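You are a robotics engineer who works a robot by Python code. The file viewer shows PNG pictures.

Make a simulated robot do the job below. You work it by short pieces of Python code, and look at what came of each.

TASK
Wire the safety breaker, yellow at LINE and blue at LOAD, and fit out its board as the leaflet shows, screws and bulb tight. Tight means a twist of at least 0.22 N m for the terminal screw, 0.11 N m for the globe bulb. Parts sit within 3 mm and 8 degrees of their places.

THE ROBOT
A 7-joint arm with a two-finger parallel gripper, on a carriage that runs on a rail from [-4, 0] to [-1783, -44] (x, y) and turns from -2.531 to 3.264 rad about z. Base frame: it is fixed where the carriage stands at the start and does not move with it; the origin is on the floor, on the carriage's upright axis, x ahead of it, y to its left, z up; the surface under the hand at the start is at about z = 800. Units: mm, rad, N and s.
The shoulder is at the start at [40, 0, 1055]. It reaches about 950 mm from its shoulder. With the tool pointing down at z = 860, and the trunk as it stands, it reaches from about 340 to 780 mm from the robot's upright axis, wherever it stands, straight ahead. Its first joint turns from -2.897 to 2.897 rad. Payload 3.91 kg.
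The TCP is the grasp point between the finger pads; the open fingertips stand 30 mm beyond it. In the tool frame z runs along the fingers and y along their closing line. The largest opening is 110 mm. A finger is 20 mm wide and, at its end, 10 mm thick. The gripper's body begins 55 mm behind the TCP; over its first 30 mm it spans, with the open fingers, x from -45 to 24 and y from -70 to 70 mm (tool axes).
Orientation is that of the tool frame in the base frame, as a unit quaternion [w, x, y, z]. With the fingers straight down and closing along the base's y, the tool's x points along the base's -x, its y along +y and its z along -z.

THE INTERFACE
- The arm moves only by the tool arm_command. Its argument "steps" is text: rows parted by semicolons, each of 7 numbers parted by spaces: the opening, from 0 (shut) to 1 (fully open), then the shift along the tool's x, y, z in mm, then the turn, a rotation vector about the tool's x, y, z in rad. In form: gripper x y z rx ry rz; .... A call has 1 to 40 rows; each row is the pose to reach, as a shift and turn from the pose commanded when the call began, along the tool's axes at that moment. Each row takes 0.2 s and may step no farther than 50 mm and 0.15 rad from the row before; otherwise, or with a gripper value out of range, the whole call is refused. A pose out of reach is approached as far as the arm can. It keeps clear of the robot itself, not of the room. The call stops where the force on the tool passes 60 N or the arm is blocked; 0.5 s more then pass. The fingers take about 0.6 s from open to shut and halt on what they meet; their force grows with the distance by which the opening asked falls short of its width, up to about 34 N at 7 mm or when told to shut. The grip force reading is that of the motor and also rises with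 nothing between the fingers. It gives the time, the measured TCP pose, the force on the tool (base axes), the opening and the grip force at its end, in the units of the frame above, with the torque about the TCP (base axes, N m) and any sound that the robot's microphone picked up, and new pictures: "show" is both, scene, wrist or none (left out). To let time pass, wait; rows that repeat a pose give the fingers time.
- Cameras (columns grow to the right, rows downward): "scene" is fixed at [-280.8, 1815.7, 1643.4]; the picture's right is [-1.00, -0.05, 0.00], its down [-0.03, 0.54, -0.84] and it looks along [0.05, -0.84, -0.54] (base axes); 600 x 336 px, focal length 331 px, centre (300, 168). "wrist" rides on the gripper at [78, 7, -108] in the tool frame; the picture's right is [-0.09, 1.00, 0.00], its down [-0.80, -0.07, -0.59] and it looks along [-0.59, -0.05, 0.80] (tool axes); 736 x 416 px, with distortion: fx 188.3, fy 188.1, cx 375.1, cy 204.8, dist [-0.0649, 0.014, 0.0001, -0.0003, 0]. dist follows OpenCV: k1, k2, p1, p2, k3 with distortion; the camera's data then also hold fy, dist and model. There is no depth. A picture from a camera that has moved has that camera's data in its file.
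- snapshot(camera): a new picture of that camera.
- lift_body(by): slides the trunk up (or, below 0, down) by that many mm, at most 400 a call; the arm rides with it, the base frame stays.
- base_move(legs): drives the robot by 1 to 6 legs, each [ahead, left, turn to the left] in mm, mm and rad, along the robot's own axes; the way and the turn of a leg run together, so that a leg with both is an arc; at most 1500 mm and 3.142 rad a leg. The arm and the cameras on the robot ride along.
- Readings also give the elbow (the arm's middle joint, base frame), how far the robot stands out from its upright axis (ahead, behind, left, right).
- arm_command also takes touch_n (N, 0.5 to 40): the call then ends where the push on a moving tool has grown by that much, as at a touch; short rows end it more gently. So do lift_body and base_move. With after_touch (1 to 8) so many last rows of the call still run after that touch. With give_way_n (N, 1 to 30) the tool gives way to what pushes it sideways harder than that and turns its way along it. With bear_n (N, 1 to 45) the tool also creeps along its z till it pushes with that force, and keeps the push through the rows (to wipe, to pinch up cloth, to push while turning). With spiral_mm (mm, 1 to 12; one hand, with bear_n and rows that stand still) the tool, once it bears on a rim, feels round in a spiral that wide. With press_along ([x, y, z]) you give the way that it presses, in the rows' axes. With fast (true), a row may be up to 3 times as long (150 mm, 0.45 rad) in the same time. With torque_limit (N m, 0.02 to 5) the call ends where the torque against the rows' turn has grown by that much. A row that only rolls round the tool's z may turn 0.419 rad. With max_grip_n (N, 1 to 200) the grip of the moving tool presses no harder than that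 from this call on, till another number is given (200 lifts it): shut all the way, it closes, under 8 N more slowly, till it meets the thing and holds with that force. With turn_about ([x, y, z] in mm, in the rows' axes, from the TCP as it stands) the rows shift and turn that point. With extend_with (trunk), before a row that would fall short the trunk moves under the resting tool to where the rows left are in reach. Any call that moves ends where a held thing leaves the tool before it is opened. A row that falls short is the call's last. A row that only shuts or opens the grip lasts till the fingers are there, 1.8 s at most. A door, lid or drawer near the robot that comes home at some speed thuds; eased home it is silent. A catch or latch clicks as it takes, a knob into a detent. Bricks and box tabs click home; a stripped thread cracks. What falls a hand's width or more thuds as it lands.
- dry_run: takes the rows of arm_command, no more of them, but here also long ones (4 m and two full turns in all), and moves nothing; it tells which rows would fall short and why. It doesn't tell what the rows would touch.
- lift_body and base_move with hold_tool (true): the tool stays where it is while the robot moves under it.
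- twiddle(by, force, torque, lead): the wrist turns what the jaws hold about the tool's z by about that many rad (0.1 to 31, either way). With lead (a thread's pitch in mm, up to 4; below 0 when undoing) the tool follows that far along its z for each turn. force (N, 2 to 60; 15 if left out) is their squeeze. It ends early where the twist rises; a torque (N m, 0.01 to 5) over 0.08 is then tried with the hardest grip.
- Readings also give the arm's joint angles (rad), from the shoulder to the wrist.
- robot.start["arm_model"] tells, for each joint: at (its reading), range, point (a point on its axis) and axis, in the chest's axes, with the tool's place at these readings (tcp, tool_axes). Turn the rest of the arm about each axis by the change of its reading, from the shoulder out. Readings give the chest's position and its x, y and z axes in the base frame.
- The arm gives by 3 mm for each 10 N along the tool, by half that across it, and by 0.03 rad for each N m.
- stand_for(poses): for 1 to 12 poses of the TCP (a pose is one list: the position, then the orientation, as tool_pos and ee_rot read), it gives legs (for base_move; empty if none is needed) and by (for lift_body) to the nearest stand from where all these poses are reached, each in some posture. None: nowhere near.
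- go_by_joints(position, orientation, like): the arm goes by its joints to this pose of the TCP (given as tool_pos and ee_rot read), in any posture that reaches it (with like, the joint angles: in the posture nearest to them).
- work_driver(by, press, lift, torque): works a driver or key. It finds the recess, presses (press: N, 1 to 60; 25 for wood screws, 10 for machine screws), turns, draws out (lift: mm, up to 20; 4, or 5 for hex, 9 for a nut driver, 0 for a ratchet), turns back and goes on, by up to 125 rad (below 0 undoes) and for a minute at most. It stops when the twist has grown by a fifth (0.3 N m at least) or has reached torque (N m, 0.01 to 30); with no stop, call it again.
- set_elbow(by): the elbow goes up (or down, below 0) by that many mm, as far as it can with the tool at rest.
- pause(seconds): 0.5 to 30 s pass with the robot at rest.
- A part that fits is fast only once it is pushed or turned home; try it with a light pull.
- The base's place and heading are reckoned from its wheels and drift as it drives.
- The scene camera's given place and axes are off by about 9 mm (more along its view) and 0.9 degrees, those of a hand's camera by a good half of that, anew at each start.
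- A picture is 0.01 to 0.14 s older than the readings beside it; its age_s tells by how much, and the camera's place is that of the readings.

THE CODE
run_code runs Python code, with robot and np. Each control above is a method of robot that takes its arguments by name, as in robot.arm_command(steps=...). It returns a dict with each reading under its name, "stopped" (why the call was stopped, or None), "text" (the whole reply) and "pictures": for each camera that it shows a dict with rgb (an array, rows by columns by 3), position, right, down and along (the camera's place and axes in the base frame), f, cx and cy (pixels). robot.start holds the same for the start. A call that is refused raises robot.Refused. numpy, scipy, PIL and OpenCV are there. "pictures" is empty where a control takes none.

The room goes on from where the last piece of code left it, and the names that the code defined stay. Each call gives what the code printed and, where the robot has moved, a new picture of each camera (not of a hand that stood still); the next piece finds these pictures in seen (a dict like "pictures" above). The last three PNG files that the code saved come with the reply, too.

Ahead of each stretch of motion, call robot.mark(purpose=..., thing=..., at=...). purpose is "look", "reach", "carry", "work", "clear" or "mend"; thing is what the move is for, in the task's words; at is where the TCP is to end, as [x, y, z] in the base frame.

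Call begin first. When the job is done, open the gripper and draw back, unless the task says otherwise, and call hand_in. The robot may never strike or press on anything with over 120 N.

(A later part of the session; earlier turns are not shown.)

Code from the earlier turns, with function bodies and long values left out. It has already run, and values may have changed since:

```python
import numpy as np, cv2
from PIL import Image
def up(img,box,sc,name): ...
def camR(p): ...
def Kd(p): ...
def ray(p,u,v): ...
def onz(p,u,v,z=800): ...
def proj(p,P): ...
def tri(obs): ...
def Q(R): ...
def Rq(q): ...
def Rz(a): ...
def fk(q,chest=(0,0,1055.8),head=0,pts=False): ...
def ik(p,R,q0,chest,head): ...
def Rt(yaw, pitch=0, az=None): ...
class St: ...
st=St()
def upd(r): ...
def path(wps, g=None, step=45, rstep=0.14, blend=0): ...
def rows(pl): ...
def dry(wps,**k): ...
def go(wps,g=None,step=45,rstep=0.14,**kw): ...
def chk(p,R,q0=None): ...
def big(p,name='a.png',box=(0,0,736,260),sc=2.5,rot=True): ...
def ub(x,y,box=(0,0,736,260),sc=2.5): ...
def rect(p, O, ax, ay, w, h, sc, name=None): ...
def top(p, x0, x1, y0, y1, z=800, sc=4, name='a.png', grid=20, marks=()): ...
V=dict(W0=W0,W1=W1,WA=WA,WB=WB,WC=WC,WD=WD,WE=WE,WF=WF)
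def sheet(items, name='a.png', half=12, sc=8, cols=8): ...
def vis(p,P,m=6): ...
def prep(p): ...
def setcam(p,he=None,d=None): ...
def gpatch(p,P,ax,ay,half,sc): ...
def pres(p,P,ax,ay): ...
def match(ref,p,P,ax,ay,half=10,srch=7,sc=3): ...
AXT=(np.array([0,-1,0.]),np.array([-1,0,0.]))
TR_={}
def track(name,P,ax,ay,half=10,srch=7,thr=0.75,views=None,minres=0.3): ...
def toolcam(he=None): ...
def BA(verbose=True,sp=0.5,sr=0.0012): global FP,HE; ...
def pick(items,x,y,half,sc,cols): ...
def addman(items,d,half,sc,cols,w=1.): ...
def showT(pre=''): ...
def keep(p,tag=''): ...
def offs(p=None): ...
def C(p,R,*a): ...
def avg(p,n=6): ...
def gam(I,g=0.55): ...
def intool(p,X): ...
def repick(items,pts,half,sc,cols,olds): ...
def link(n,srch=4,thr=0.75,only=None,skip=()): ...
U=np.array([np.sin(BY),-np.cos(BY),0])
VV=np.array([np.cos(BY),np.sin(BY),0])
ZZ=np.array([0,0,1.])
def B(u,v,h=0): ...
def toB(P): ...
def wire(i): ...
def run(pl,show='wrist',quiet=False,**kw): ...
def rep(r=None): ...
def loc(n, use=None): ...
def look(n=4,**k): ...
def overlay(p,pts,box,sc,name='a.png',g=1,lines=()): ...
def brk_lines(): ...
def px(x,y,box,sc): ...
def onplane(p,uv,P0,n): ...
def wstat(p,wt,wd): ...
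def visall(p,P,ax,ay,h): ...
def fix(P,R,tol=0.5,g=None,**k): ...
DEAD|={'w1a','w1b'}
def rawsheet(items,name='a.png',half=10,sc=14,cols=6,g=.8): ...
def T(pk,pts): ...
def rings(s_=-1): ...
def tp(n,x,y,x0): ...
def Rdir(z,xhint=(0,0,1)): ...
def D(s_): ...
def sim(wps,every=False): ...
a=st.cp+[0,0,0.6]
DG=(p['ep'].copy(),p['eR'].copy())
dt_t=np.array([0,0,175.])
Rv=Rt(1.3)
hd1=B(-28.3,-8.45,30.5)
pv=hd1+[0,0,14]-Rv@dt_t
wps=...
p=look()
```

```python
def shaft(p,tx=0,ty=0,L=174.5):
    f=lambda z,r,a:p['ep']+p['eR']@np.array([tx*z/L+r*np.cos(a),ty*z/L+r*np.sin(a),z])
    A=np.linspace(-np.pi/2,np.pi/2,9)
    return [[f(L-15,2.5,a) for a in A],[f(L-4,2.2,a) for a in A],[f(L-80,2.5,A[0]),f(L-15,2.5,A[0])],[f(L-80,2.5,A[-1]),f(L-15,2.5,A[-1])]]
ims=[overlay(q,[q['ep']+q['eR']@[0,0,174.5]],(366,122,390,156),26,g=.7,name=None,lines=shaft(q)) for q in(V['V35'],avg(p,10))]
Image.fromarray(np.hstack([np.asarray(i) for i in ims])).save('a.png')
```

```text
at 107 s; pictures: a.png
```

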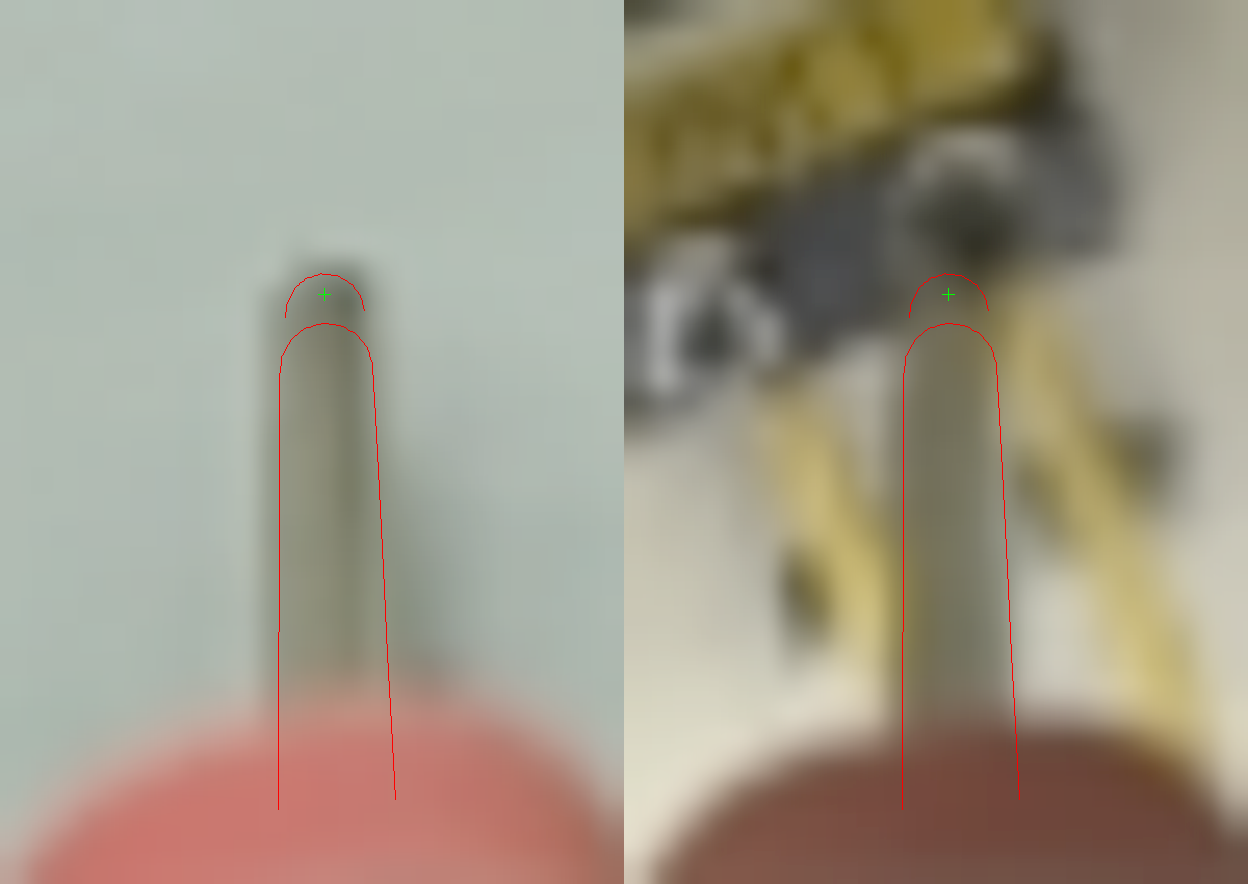

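```python
dt_t=np.array([0,-0.3,174.5]);pv=hd1+[0,0,5.5]-Rv@dt_t
go([C(pv,Rv,None,6)]);p=look();print('tip',toB(p['ep']+p['eR']@dt_t),p['eR'][:,2]*1000)
overlay(p,[p['ep']+p['eR']@dt_t]+[B(-28.3,v,30.3) for v in(-8.45,8.55)],(355,112,405,155),22,g=.7)
```

```text
t 107.3 p [388.1, 628.1, 1021.6] z [-0.003, -0.002, -1.0] y [-0.962, 0.273, 0.002] F [-0.3, 0.0, -0.9] T [0.02, -0.01, 0.02] w 32.2 gf 34.1 q [-0.045, 1.037, 0.23, 0.841, -0.202, 1.285, -0.185]
V37 54 [('h1', 0.97, [-0.0, 0.6]), ('c_fr', 0.98, [-0.6, 0.3]), ('tLAMP', 0.97, [-0.4, 0.4]), ('tSOCK', 0.86, [-0.3, 0.1]), ('s2', 0.99, [-0.4, 0.3]), ('tLO', 0.95, [-0.5, 0.5]), ('tAD', 0.96, [-0.4, 0.5]), ('tLA', 0.97, [-0.4, 0.4]), ('tMP', 0.97, [-0.4, 0.5]), ('tET', 0.87, [-0.3, 0.2]), ('tSO', 0.87, [-0.4, 0.0]), ('tCK', 0.86, [-0.3, 0.0]), ('tHT', 0.87, [-0.3, 0.4]), ('kLO', 0.94, [-0.1, 0.5]), ('kAD', 0.91, [-0.7, 0.6]), ('kLI', 0.85, [-0.5, 0.1]), ('kNE', 0.87, [0.0, 0.5])]
loc V37 54 d [-0.46  0.34 -0.23 -3.02  1.6   1.31] med 0.28 ep [ 387.06  629.25 1021.26]
est [ 387.06  629.25 1021.26] offset [-2.48 -1.55 -0.89] [10.49 -1.29 -0.37]
tip [-28.89  -9.83  35.12] [  -5.79   -5.82 -999.97]
at 107 s; pictures: scene, wrist, a.png
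```

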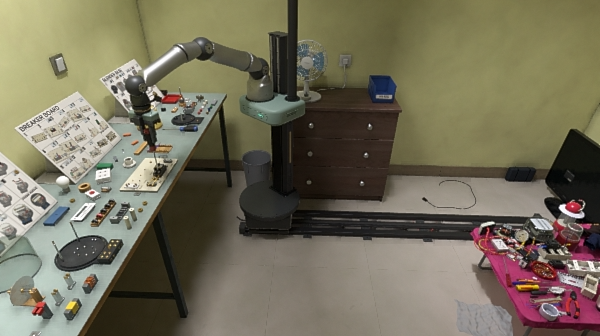

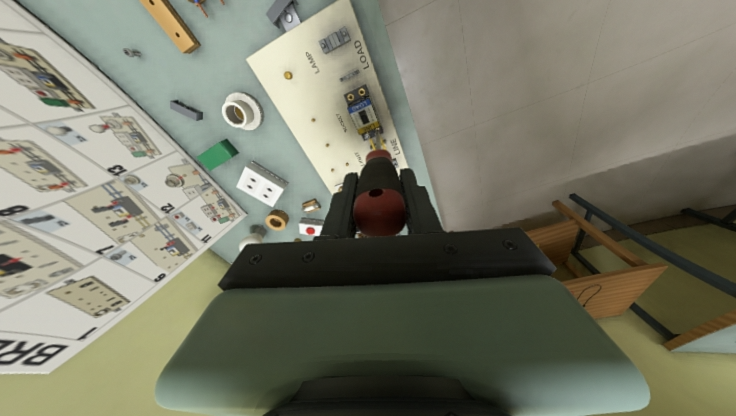

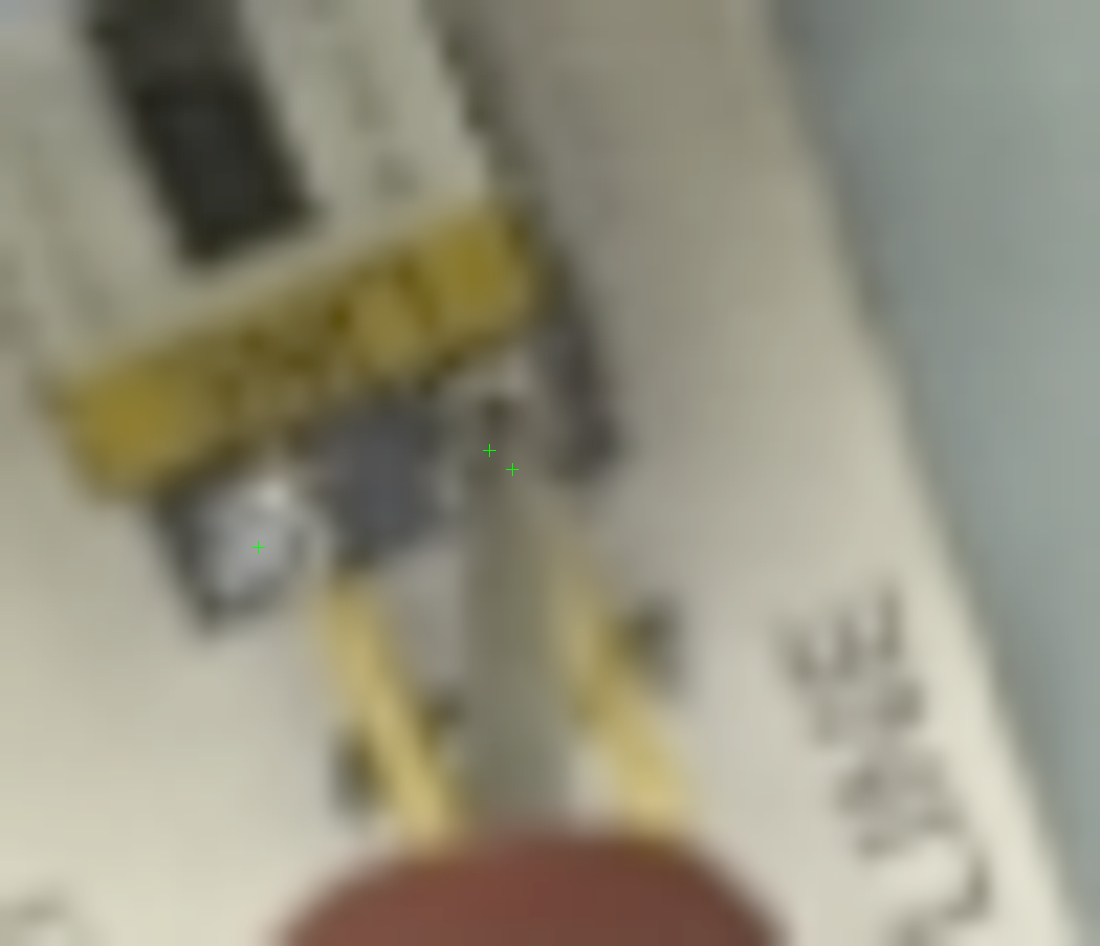

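```python
go([(st.cp+1.1*VV+0.4*U+[0,0,0.5],None)]);p=look();print('tip',toB(p['ep']+p['eR']@dt_t),p['eR'][:,2]*1000)
e=toB(p['ep']+p['eR']@dt_t)[:2]-[-28.3,-8.45]
if np.linalg.norm(e)<1.2:
    robot.mark(purpose='work',thing='terminal screw',at=(st.p-[0,0,10]).tolist())
    r=upd(robot.work_driver(by=60,press=10,lift=4,torque=0.30));print(r['text']);st.cp,st.cR=st.p.copy(),st.R.copy()
```

```text
t 107.8 p [388.8, 629.1, 1022.0] z [-0.003, -0.002, -1.0] y [-0.962, 0.273, 0.002] F [-0.2, -0.3, -1.0] T [0.01, -0.01, 0.0] w 32.2 gf 34.1 q [-0.044, 1.035, 0.23, 0.843, -0.202, 1.285, -0.187]
V38 55 [('h1', 0.96, [-0.3, 0.9]), ('c_fr', 0.98, [-0.9, 0.5]), ('tLAMP', 0.96, [-0.8, 0.5]), ('tSOCK', 0.87, [-0.7, 0.1]), ('s2', 0.99, [-0.6, 0.3]), ('tLO', 0.95, [-1.0, 0.6]), ('tAD', 0.95, [-1.0, 0.6]), ('tLA', 0.97, [-0.8, 0.5]), ('tMP', 0.96, [-0.9, 0.6]), ('tET', 0.9, [-0.7, 0.2]), ('tSO', 0.87, [-0.7, -0.0]), ('tCK', 0.88, [-0.8, 0.1]), ('tHT', 0.86, [-0.7, 0.2]), ('kLO', 0.92, [-0.7, 0.6]), ('kAD', 0.9, [-1.2, 0.6]), ('kLI', 0.82, [-1.0, -0.0]), ('kNE', 0.88, [-0.4, 0.5])]
loc V38 55 d [-1.17  0.46  0.09 -2.55  1.39  0.48] med 0.29 ep [ 388.15  628.2  1021.95]
est [ 388.15  628.2  1021.95] offset [-2.46 -0.87 -1.09] [ 9.65 -0.58 -0.63]
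tip [-27.96  -8.64  35.81] [  -5.07   -4.98 -999.97]
clock: 160.9
tool_pos: [387.7, 627.1, 1019.7]
ee_rot: [-0.003, 0.629, 0.778, -0.002]
wrist_force: [-0.1, 0.2, -1.8]
torque: [0.02, 0.0, -0.02]
gripper_width: 32.3
finger_force: 34.5
joint angles: [-0.29, 1.047, -0.389, 0.862, 0.356, 1.286, 2.229]
elbow: [171.8, 345.2, 1292.8]
trunk travel left (down, up): [-577.0, 13.0]
robot x, y, heading: [2.0, -0.1, 0.889]
stands out: [811.0, 1384.0, 1592.0, 233.0]
chest position: [0.5, 0.2, 1132.1]
chest axes: [[0.6308, 0.7759, 0.0], [-0.7759, 0.6308, -0.0001], [-0.0001, 0.0001, 1.0]]
turned: 16.895
at 161 s; pictures: scene, wrist
```

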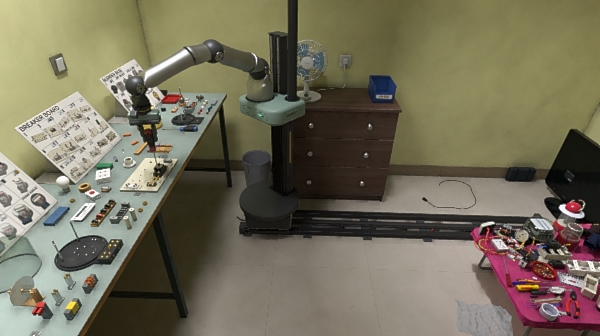

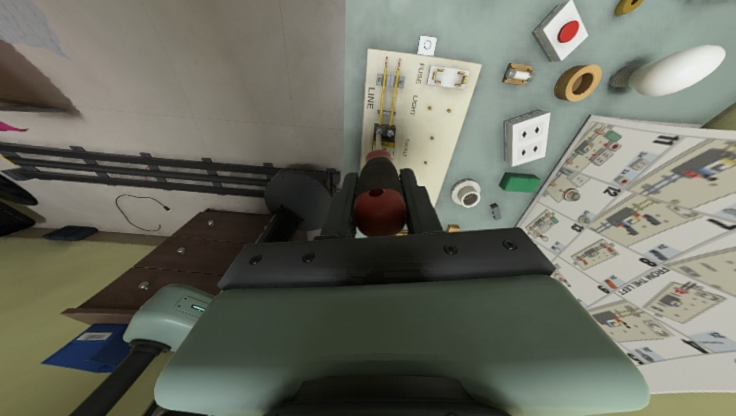

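```python
def fresh():
    st.W=keep(robot.snapshot(camera='wrist')['pictures']['wrist']);return look()
print(r['stopped']);p=fresh();VFAR=p;print('tip',toB(p['ep']+p['eR']@dt_t),p['eR'][:,2]*1000)
overlay(p,[p['ep']+p['eR']@dt_t]+[B(-28.3,v,30.3) for v in(-8.45,8.55)],(355,112,405,155),22,g=.7)
big(p,'b.png',rot=False,box=(350,0,736,230),sc=4.5)
```

```text
None
V39 41 [('c_fl', 0.97, [-0.2, -0.1]), ('tSOCK', 0.85, [-0.4, 0.2]), ('s1', 0.98, [-0.0, 0.1]), ('s2', 0.97, [-0.0, 0.1]), ('tET', 0.85, [-0.3, 0.1]), ('tSO', 0.9, [-0.4, -0.1]), ('tCK', 0.9, [-0.4, 0.3]), ('tLI', 0.88, [-0.1, -0.1]), ('tHT', 0.87, [-0.1, -0.1]), ('tFU', 0.9, [0.0, 0.1])]
loc V39 41 d [ 0.46  0.09 -0.41 -0.61  0.21  0.91] med 0.19 ep [ 388.06  627.48 1019.33]
est [ 388.06  627.48 1019.33] offset [-0.36 -0.38  0.37] [-0.92  0.91 -2.25]
tip [-28.42  -9.5   33.19] [  -6.27    1.57 -999.98]
at 161 s; pictures: a.png, b.png
```

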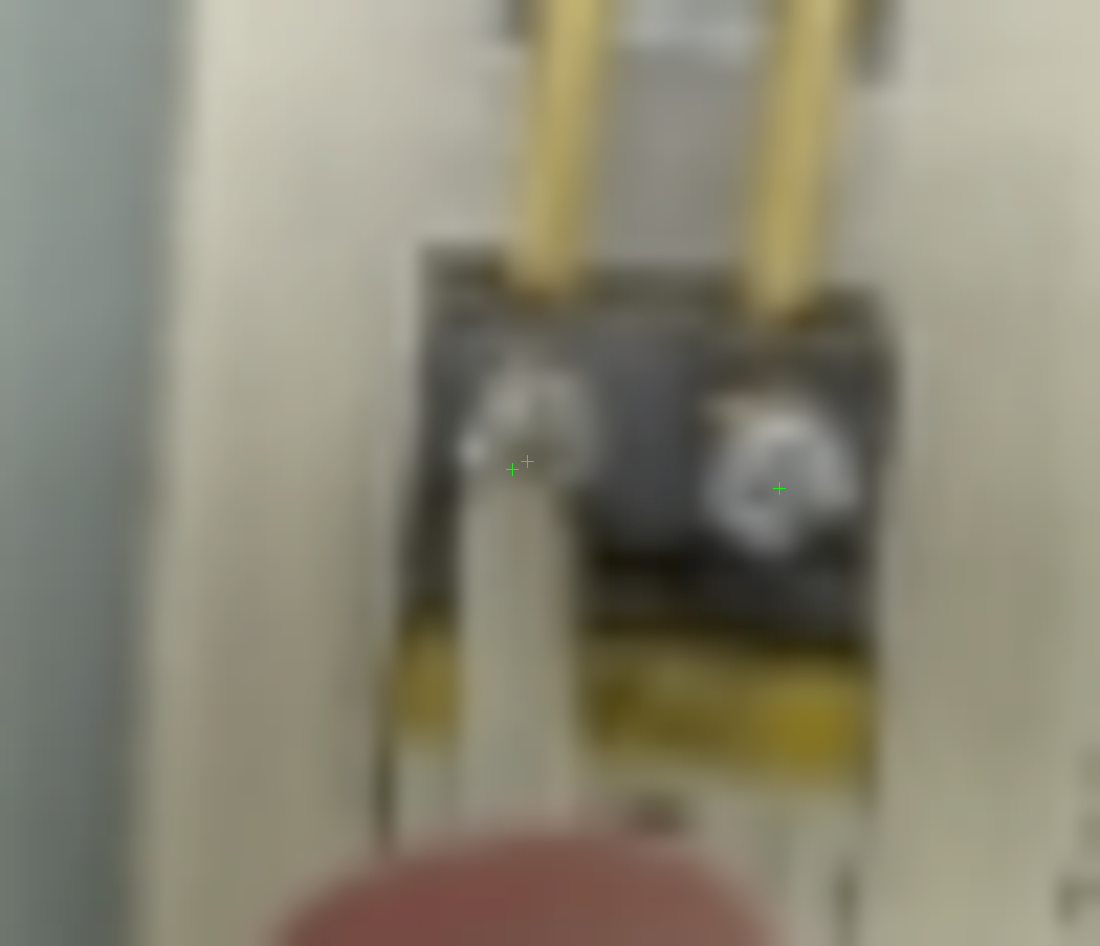

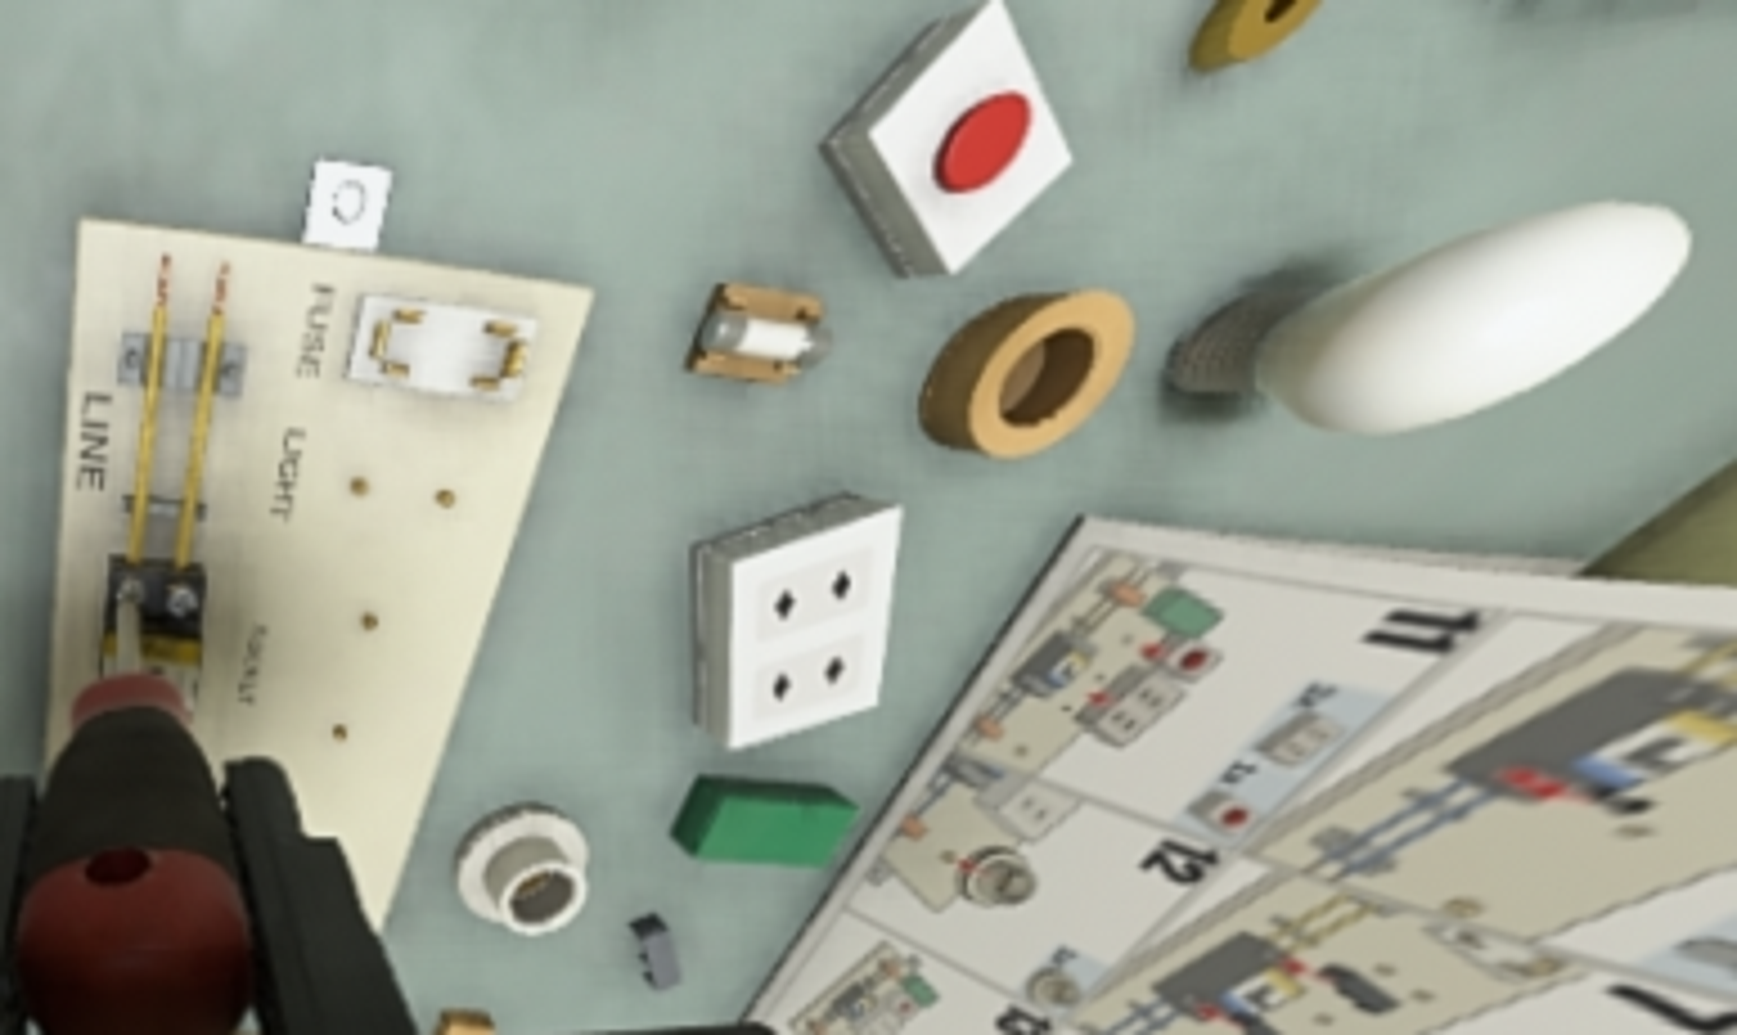

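```python
def drive(by=60,torque=0.30):
    r=upd(robot.work_driver(by=by,press=10,lift=4,torque=torque));st.cp,st.cR=st.p.copy(),st.R.copy();rep();print('stopped:',r['stopped'])
    p=fresh();print('tip',toB(p['ep']+p['eR']@dt_t),p['eR'][:,2]*1000);return p
_link=link
def link(n,**k):
    import io,contextlib
    with contextlib.redirect_stdout(io.StringIO()): _link(n,**k)
p=drive()
overlay(p,[p['ep']+p['eR']@dt_t]+[B(-28.3,v,30.3) for v in(-8.45,8.55)],(355,112,405,155),22,g=.7)
```

```text
t 183.0 p [388.7, 627.8, 1013.7] z [-0.001, 0.004, -1.0] y [0.539, 0.842, 0.003] F [-0.1, -0.7, 0.4] T [0.02, 0.04, -0.02] w 32.2 gf 33.8 q [-0.25, 1.037, -0.274, 0.873, 0.25, 1.255, 1.485]
    {'heard': 'pop', 'turned': 8.796} 
stopped: the twist has grown
loc V40 7 d [ 0.11 -0.09 -0.05 -0.01  0.01 -0.11] med 0.15 ep [ 388.33  627.58 1013.62]
est [ 388.33  627.58 1013.62] offset [0.37 0.22 0.08] [0.53 0.83 0.27]
tip [-28.7   -8.    27.47] [   0.03    3.87 -999.99]
at 183 s; pictures: scene, wrist, a.png
```

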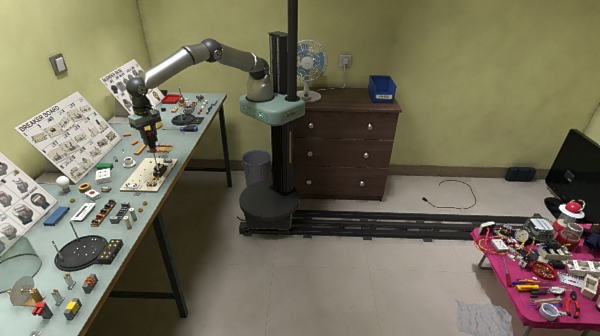

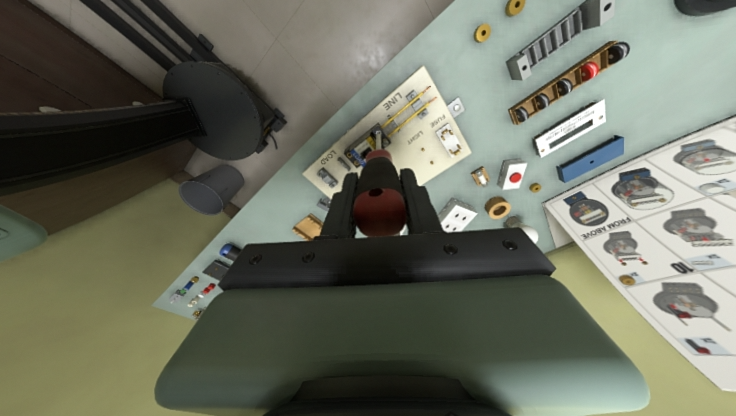

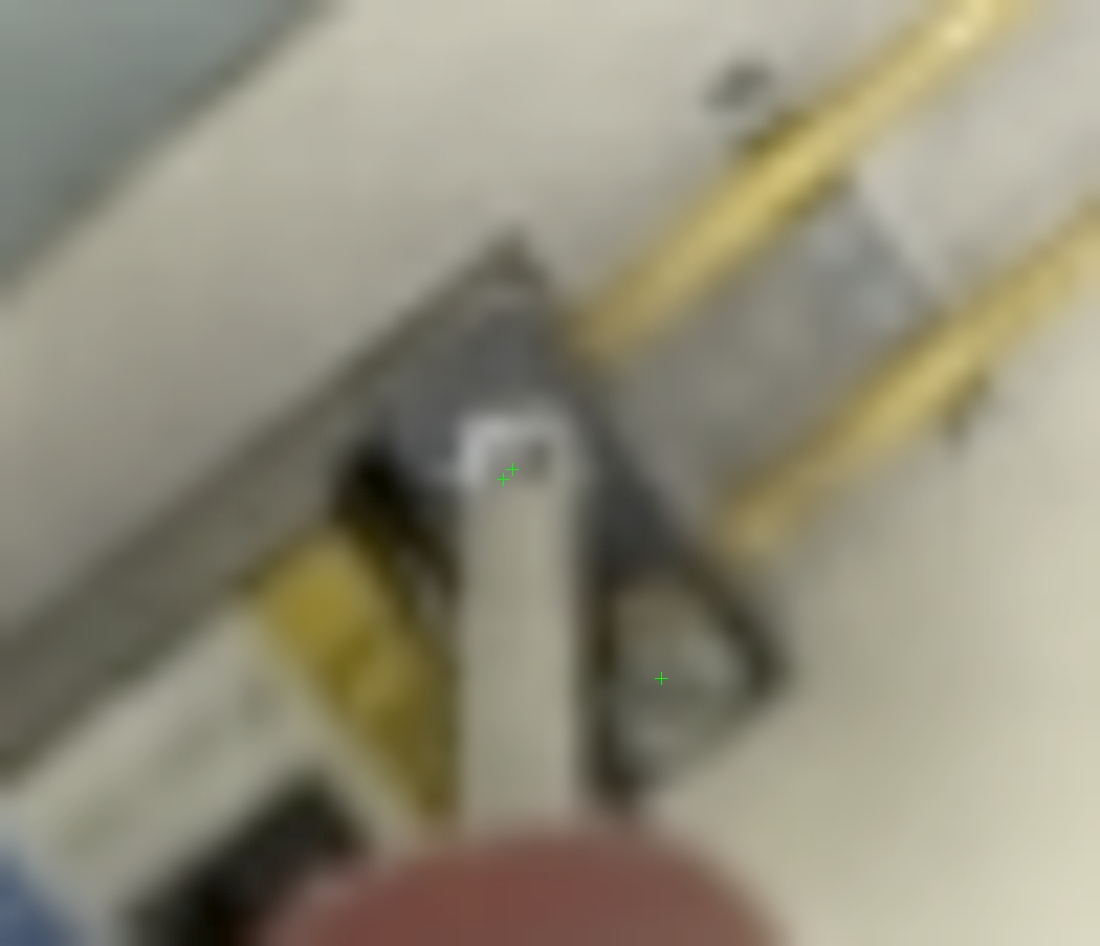

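```python
print(st.r['text'])
top(p,360,440,600,740,z=824,sc=10,marks=[B(u,v,10) for u in(-109.6,-122.6) for v in(-8.5,8.5)]);
```

```text
clock: 183.0
tool_pos: [388.7, 627.8, 1013.7]
ee_rot: [-0.001, 0.281, 0.96, 0.002]
wrist_force: [-0.1, -0.7, 0.4]
torque: [0.02, 0.04, -0.02]
gripper_width: 32.2
finger_force: 33.8
joint angles: [-0.25, 1.037, -0.274, 0.873, 0.25, 1.255, 1.485]
elbow: [183.1, 339.8, 1293.8]
trunk travel left (down, up): [-577.0, 13.0]
robot x, y, heading: [2.0, -0.1, 0.889]
stands out: [790.0, 1384.0, 1592.0, 233.0]
chest position: [0.6, 0.2, 1131.9]
chest axes: [[0.6308, 0.7759, -0.0001], [-0.7759, 0.6308, 0.0], [0.0, 0.0001, 1.0]]
heard: pop
turned: 8.796
stopped: the twist has grown
at 183 s; pictures: a.png
```

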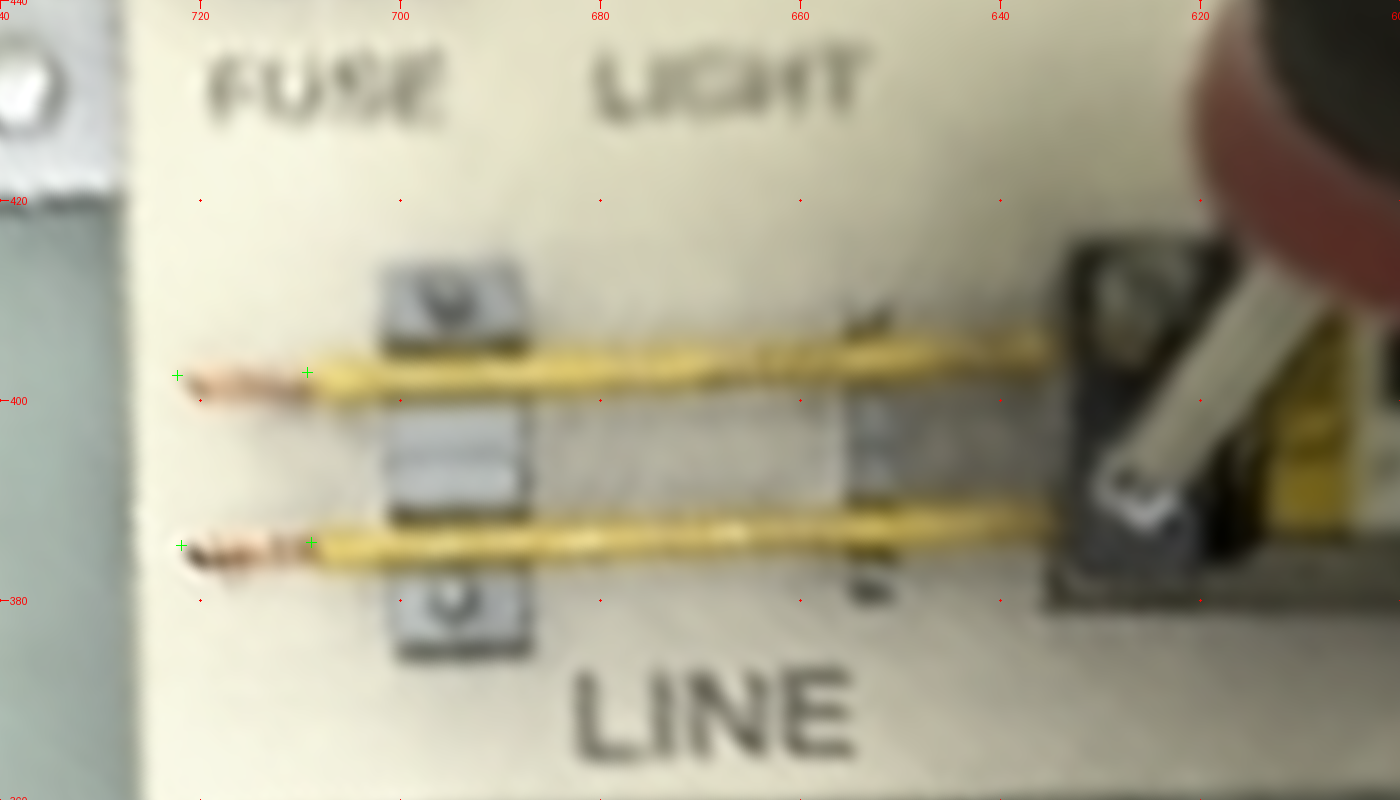

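```python
hd2=B(-28.3,8.55,30.5);pv=hd2+[0,0,6]-Rv@dt_t
robot.mark(purpose='carry',thing='screwdriver',at=pv.tolist())
y0=np.arctan2(-st.cR[1,0],-st.cR[0,0]);print(y0)
go([(st.cp+[0,0,11],None,None,11),(pv+[-1,0,3],Rv)],rstep=0.145)
p=look(skip=['kLO','kAD','kLI','kNE']);print('tip',toB(p['ep']+p['eR']@dt_t),p['eR'][:,2]*1000)
for k in['kLO','kAD','kLI','kNE']:
    uv,c_=match(V['V38'],p,TR_[k]['P'],*AXT,half=5,srch=3)
    print(k,c_,None if uv is None else uv-proj(p,TR_[k]['P']))
ims=[top(q,370,430,555,650,z=852.7,sc=9,name=None) for q in(V['V38'],p)]
Image.fromarray(np.hstack([np.asarray(i) for i in ims])).save('a.png')
```

```text
-0.5695026968567354
t 186.3 p [402.2, 628.6, 1026.0] z [0.003, 0.002, -1.0] y [-0.965, 0.263, -0.002] F [0.6, -0.1, -0.7] T [0.01, 0.04, -0.01] w 32.2 gf 33.8 q [-0.098, 1.047, 0.056, 0.791, -0.052, 1.3, -0.276]
loc V41 52 d [ 0.01  0.62  0.16 -4.79 -0.24  0.68] med 0.23 ep [ 401.82  628.17 1025.77]
est [ 401.82  628.17 1025.77] offset [ 1.62 -0.09 -0.12] [ 1.71  3.64 -4.03]
tip [-28.15   6.56  39.62] [   3.64   -1.7  -999.99]
kLO 0.72871554 [ 0.43 -0.4 ]
kAD 0.7943594 [ 0.63 -0.53]
kLI 0.85815 [-0.46 -0.11]
kNE 0.9455359 [-0.38 -0.21]
at 186 s; pictures: scene, wrist, a.png
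```

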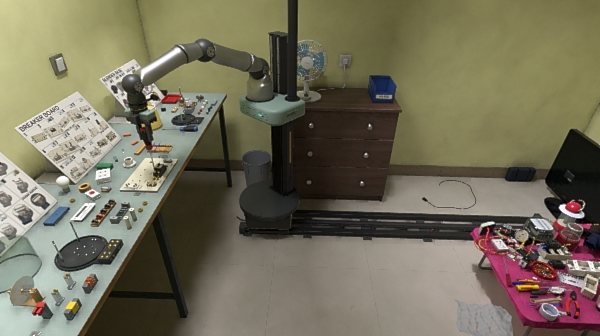

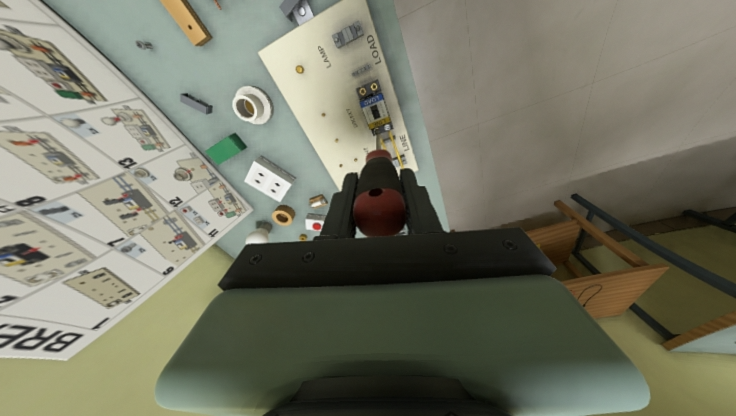

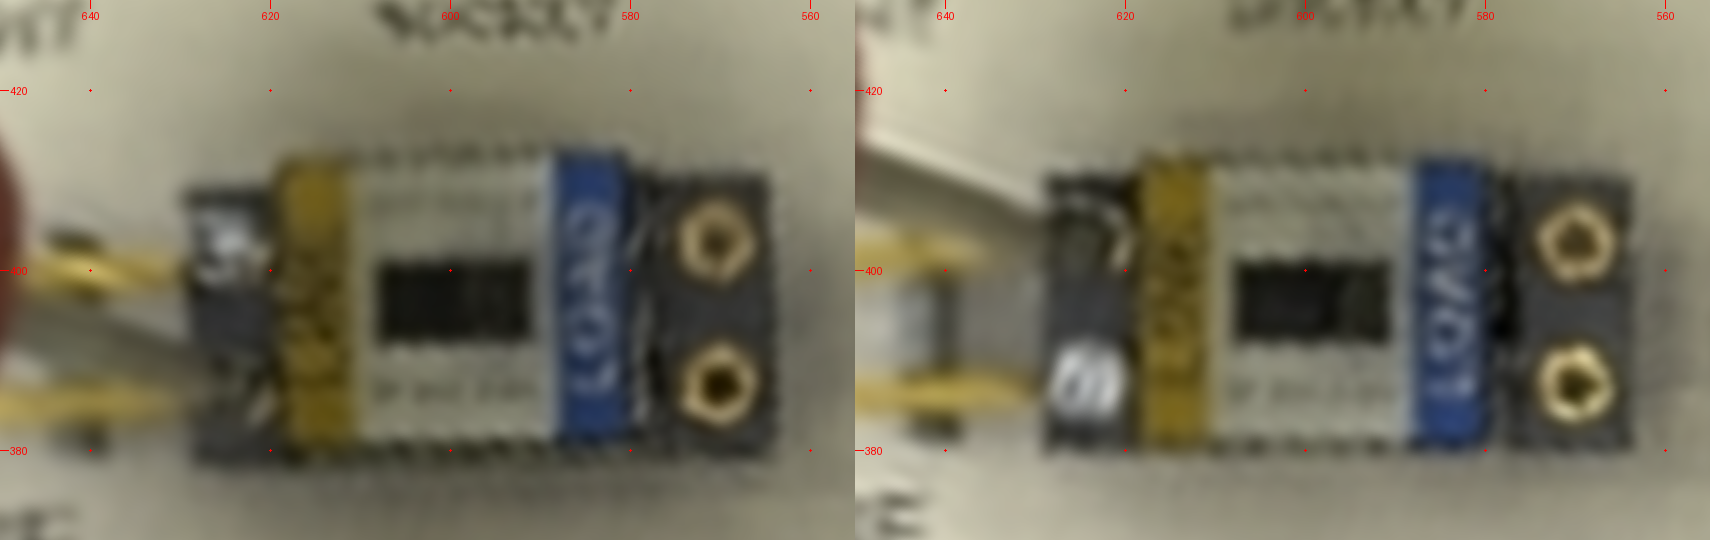

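```python
DEAD|={'kLO','kAD','kLI','kNE'}
def aim(u,v,h,tol=1.1):
    for i in range(3):
        p=st.W;t=toB(p['ep']+p['eR']@dt_t);e=np.array([u,v,h])-t;print('tip',t,p['eR'][:,2]*1000)
        if np.linalg.norm(e[:2])<tol and abs(e[2])<2.5: return True
        go([(st.cp+(e[0]*U+e[1]*VV)*0.85+e[2]*ZZ,None,None,8)],quiet=True);look()
    return False
if aim(-28.1,9.0,36):
    robot.mark(purpose='work',thing='terminal screw',at=(st.p-[0,0,10]).tolist())
    p=drive(torque=0.28)
    overlay(p,[p['ep']+p['eR']@dt_t]+[B(-28.3,v,30.3) for v in(-8.45,8.55)],(355,112,405,155),22,g=.7)
```

```text
tip [-28.15   6.56  39.62] [   3.64   -1.7  -999.99]
loc V42 51 d [-0.03  0.9   0.89 -2.74 -0.77 -0.38] med 0.23 ep [ 403.06  628.16 1021.51]
est [ 403.06  628.16 1021.51] offset [ 2.46 -0.07  0.52] [ 2.04  3.86 -1.6 ]
tip [-28.04   7.84  35.36] [   3.86   -2.04 -999.99]
loc V43 53 d [-0.78  0.77  0.48 -4.02 -0.3   0.52] med 0.25 ep [ 404.8   628.37 1022.56]
est [ 404.8   628.37 1022.56] offset [ 1.71 -0.22  0.1 ] [ 2.79  2.88 -0.78]
tip [-28.09   9.4   36.41] [   2.88   -2.79 -999.99]
t 240.2 p [403.7, 627.9, 1019.6] z [-0.003, 0.003, -1.0] y [0.998, 0.059, -0.003] F [-0.1, 0.9, -0.3] T [0.02, 0.02, 0.02] w 32.1 gf 34.5 q [-0.271, 1.087, -0.417, 0.785, 0.384, 1.325, 2.367]
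    {'turned': 16.197} 
stopped: None
loc V44 42 d [-0.14  0.01  0.43 -0.36  0.13 -0.07] med 0.18 ep [ 403.68  628.2  1019.88]
est [ 403.68  628.2  1019.88] offset [ 0.02 -0.3  -0.28] [ 0.4  -0.39 -1.49]
tip [-28.94   6.64  33.74] [  -3.3     2.34 -999.99]
at 240 s; pictures: scene, wrist, a.png
```

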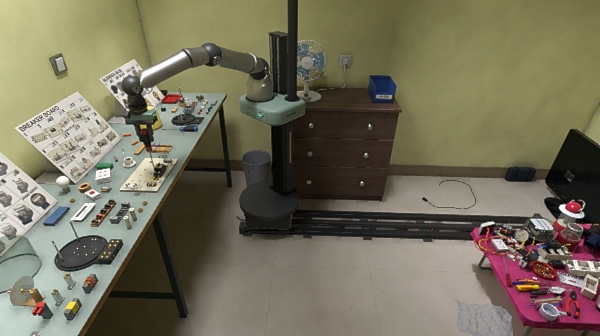

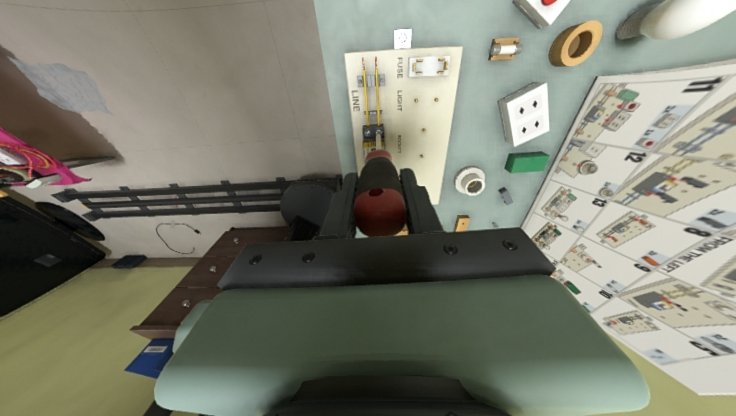

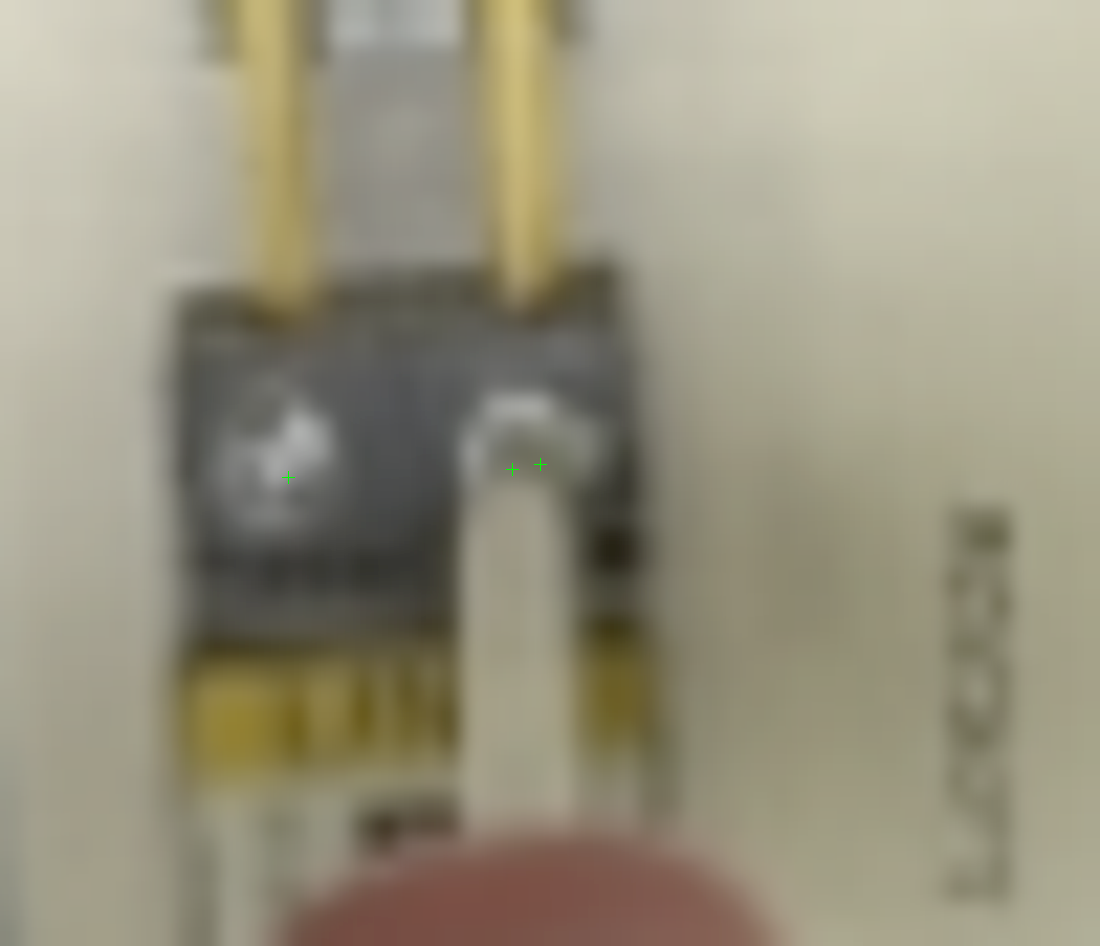

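```python
p=drive(torque=0.28)
overlay(p,[p['ep']+p['eR']@dt_t]+[B(-28.3,v,26.3) for v in(-8.45,8.55)],(355,112,405,155),22,g=.7)
top(p,360,440,560,740,z=824,sc=8,name='b.png',marks=[B(u,v,10) for u in(-109.6,-122.6) for v in(-8.5,8.5)]);
```

```text
t 263.9 p [404.1, 627.2, 1013.6] z [0.001, 0.002, -1.0] y [0.987, 0.159, 0.002] F [0.9, 0.3, -0.7] T [0.03, -0.05, 0.11] w 32.1 gf 33.9 q [-0.267, 1.094, -0.412, 0.789, 0.377, 1.311, 2.267]
    {'turned': 9.233} 
stopped: the twist has grown
loc V45 41 d [ 1.    0.42  0.11  0.1  -0.51  0.64] med 0.17 ep [ 405.32  628.15 1013.4 ]
est [ 405.32  628.15 1013.4 ] offset [-1.22 -0.95  0.2 ] [-0.56  1.34 -1.59]
tip [-28.76   9.31  27.25] [   2.63    2.09 -999.99]
at 264 s; pictures: scene, wrist, a.png, b.png
```

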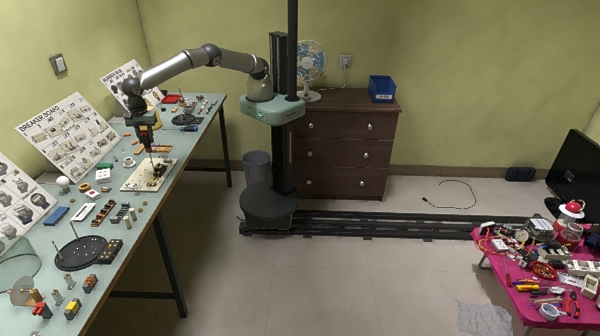

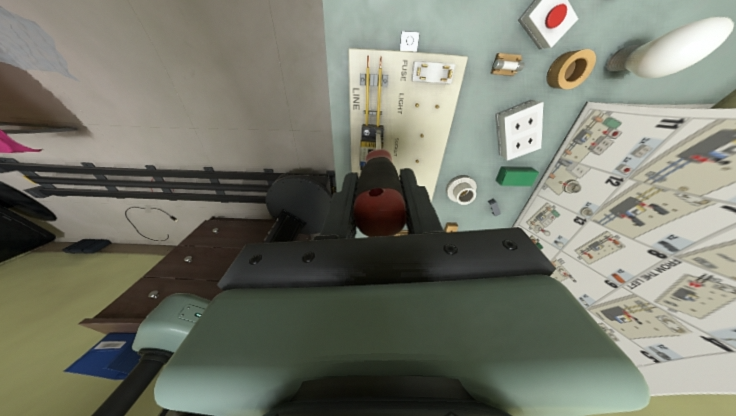

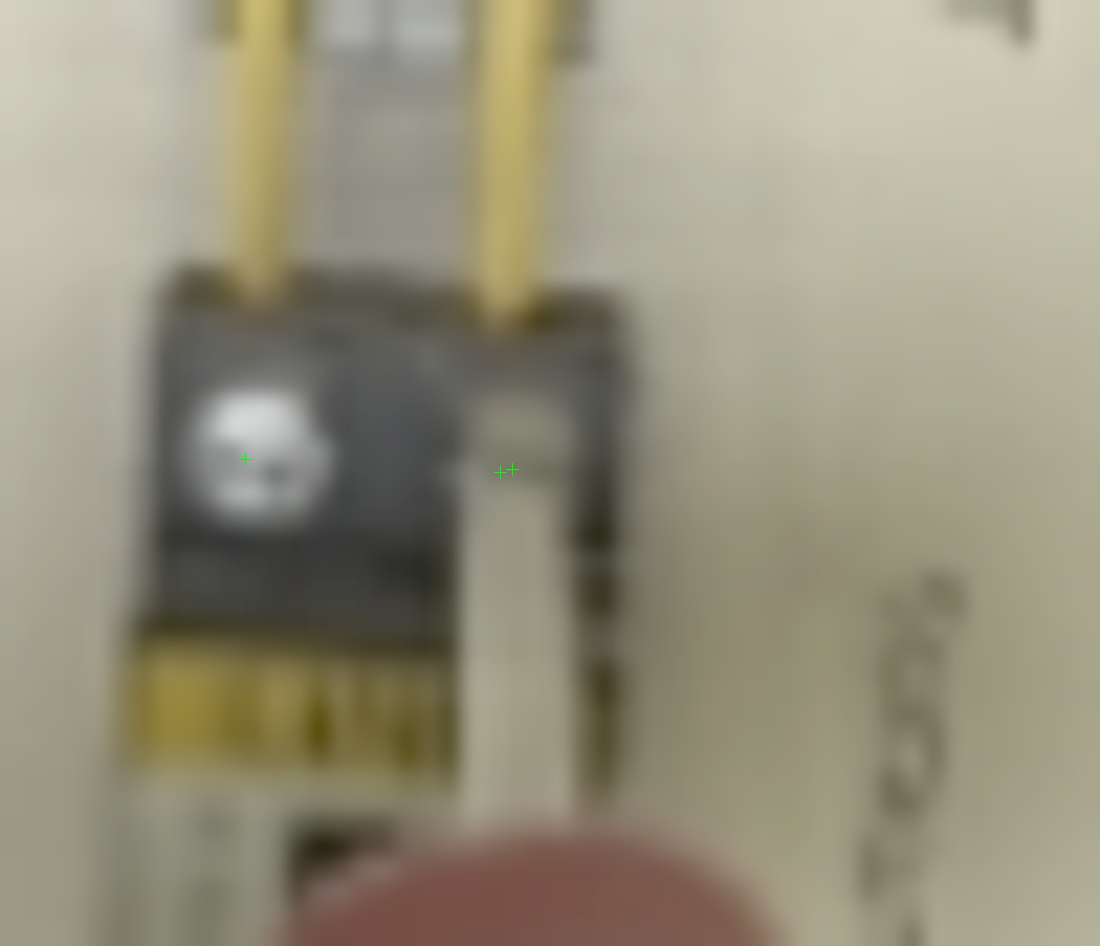

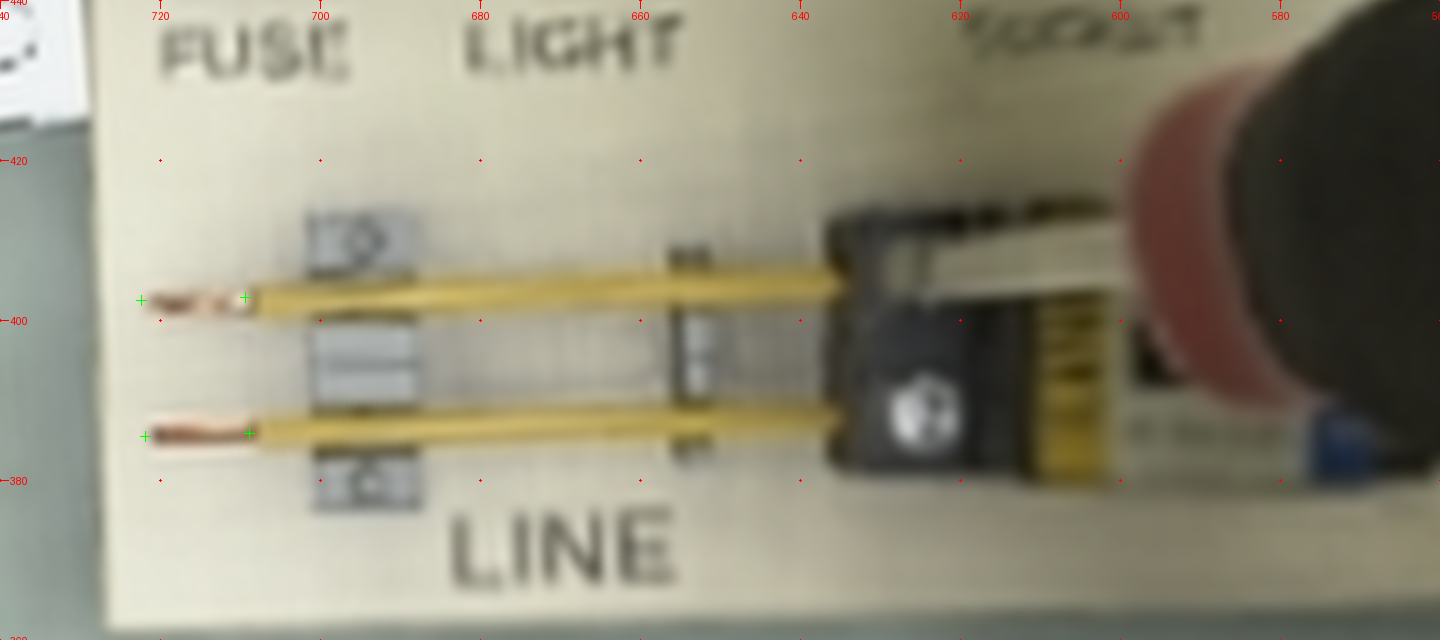

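```python
DEAD|=set()
pD,RD=DG;RD=Rdir(RD[:,2])
back=[(st.cp+[0,0,14],None,None,7),(st.cp+[0,0,40],Rt(-1.1)),((412,585,1058),Rt(0.3,0.08,az=-0.3)),((425,500,1050),Rt(1.9,0.45,az=-0.3)),((430,400,1000),Rt(2.6,0.95,az=-0.1)),((420,275,925),Rt(np.pi,1.36,az=.05)),(pD+[-1,0,50],RD),(pD+[-3,0,20],RD,None,30)]
sim(back);print([round((p_+R_@dt_t)[2]) for g,p_,R_ in path(back)])
robot.mark(purpose='carry',thing='screwdriver',at=pD.tolist())
go(back);p=look();print(p['ep']-pD,p['eR'][:,2]-RD[:,2])
```

```text
[ 404.1  627.2 1027.6] [-0.27  1.08 -0.42  0.78  0.37  1.33  2.27] 0.0
[ 404.1  627.2 1053.6] [-0.25  1.05 -0.37  0.74  0.33  1.39  1.98] 0.0
[ 412.  585. 1058.] [-0.17  0.89 -0.16  1.02  0.05  1.22  0.65] 0.0
[ 425.  500. 1050.] [-0.14  0.68 -0.03  1.49 -0.53  0.92 -0.58] 0.0
[ 430.  400. 1000.] [-0.43  0.65 -0.37  2.03 -1.52  0.63 -0.17] 0.0
[420. 275. 925.] [-0.44  1.01 -0.44  2.38 -2.26  1.18  0.45] 0.0
[379.64 215.34 864.8 ] [-0.45  1.38 -0.36  2.4  -2.15  1.52  0.71] 0.0
[377.64 215.34 834.8 ] [-0.44  1.46 -0.33  2.34 -2.12  1.53  0.71] 0.0
worst 0.0 rows 44
[846, 853, 862, 870, 879, 880, 880, 880, 881, 881, 882, 882, 883, 883, 884, 884, 884, 884, 884, 885, 885, 886, 887, 888, 889, 891, 892, 893, 892, 892, 893, 894, 896, 899, 896, 894, 892, 890, 889, 877, 867, 855, 840, 825]
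t 273.4 p [376.9, 216.1, 832.3] z [0.992, 0.116, -0.058] y [0.116, -0.993, -0.003] F [-0.1, 0.0, -0.5] T [-0.01, 0.02, 0.02] w 32.1 gf 34.6 q [-0.527, 1.487, -0.384, 2.332, -2.084, 1.435, 0.759]
loc V46 4 d [ 0.15 -0.83 -0.19  0.29  0.58 -2.35] med 0.53 ep [377.07 215.43 833.07]
est [377.07 215.43 833.07] offset [ 0.58 -0.1   1.73] [-2.84 -4.59  7.56]
[-3.58  0.1  18.27] [ 0.   -0.01 -0.  ]
at 273 s; pictures: scene, wrist
```

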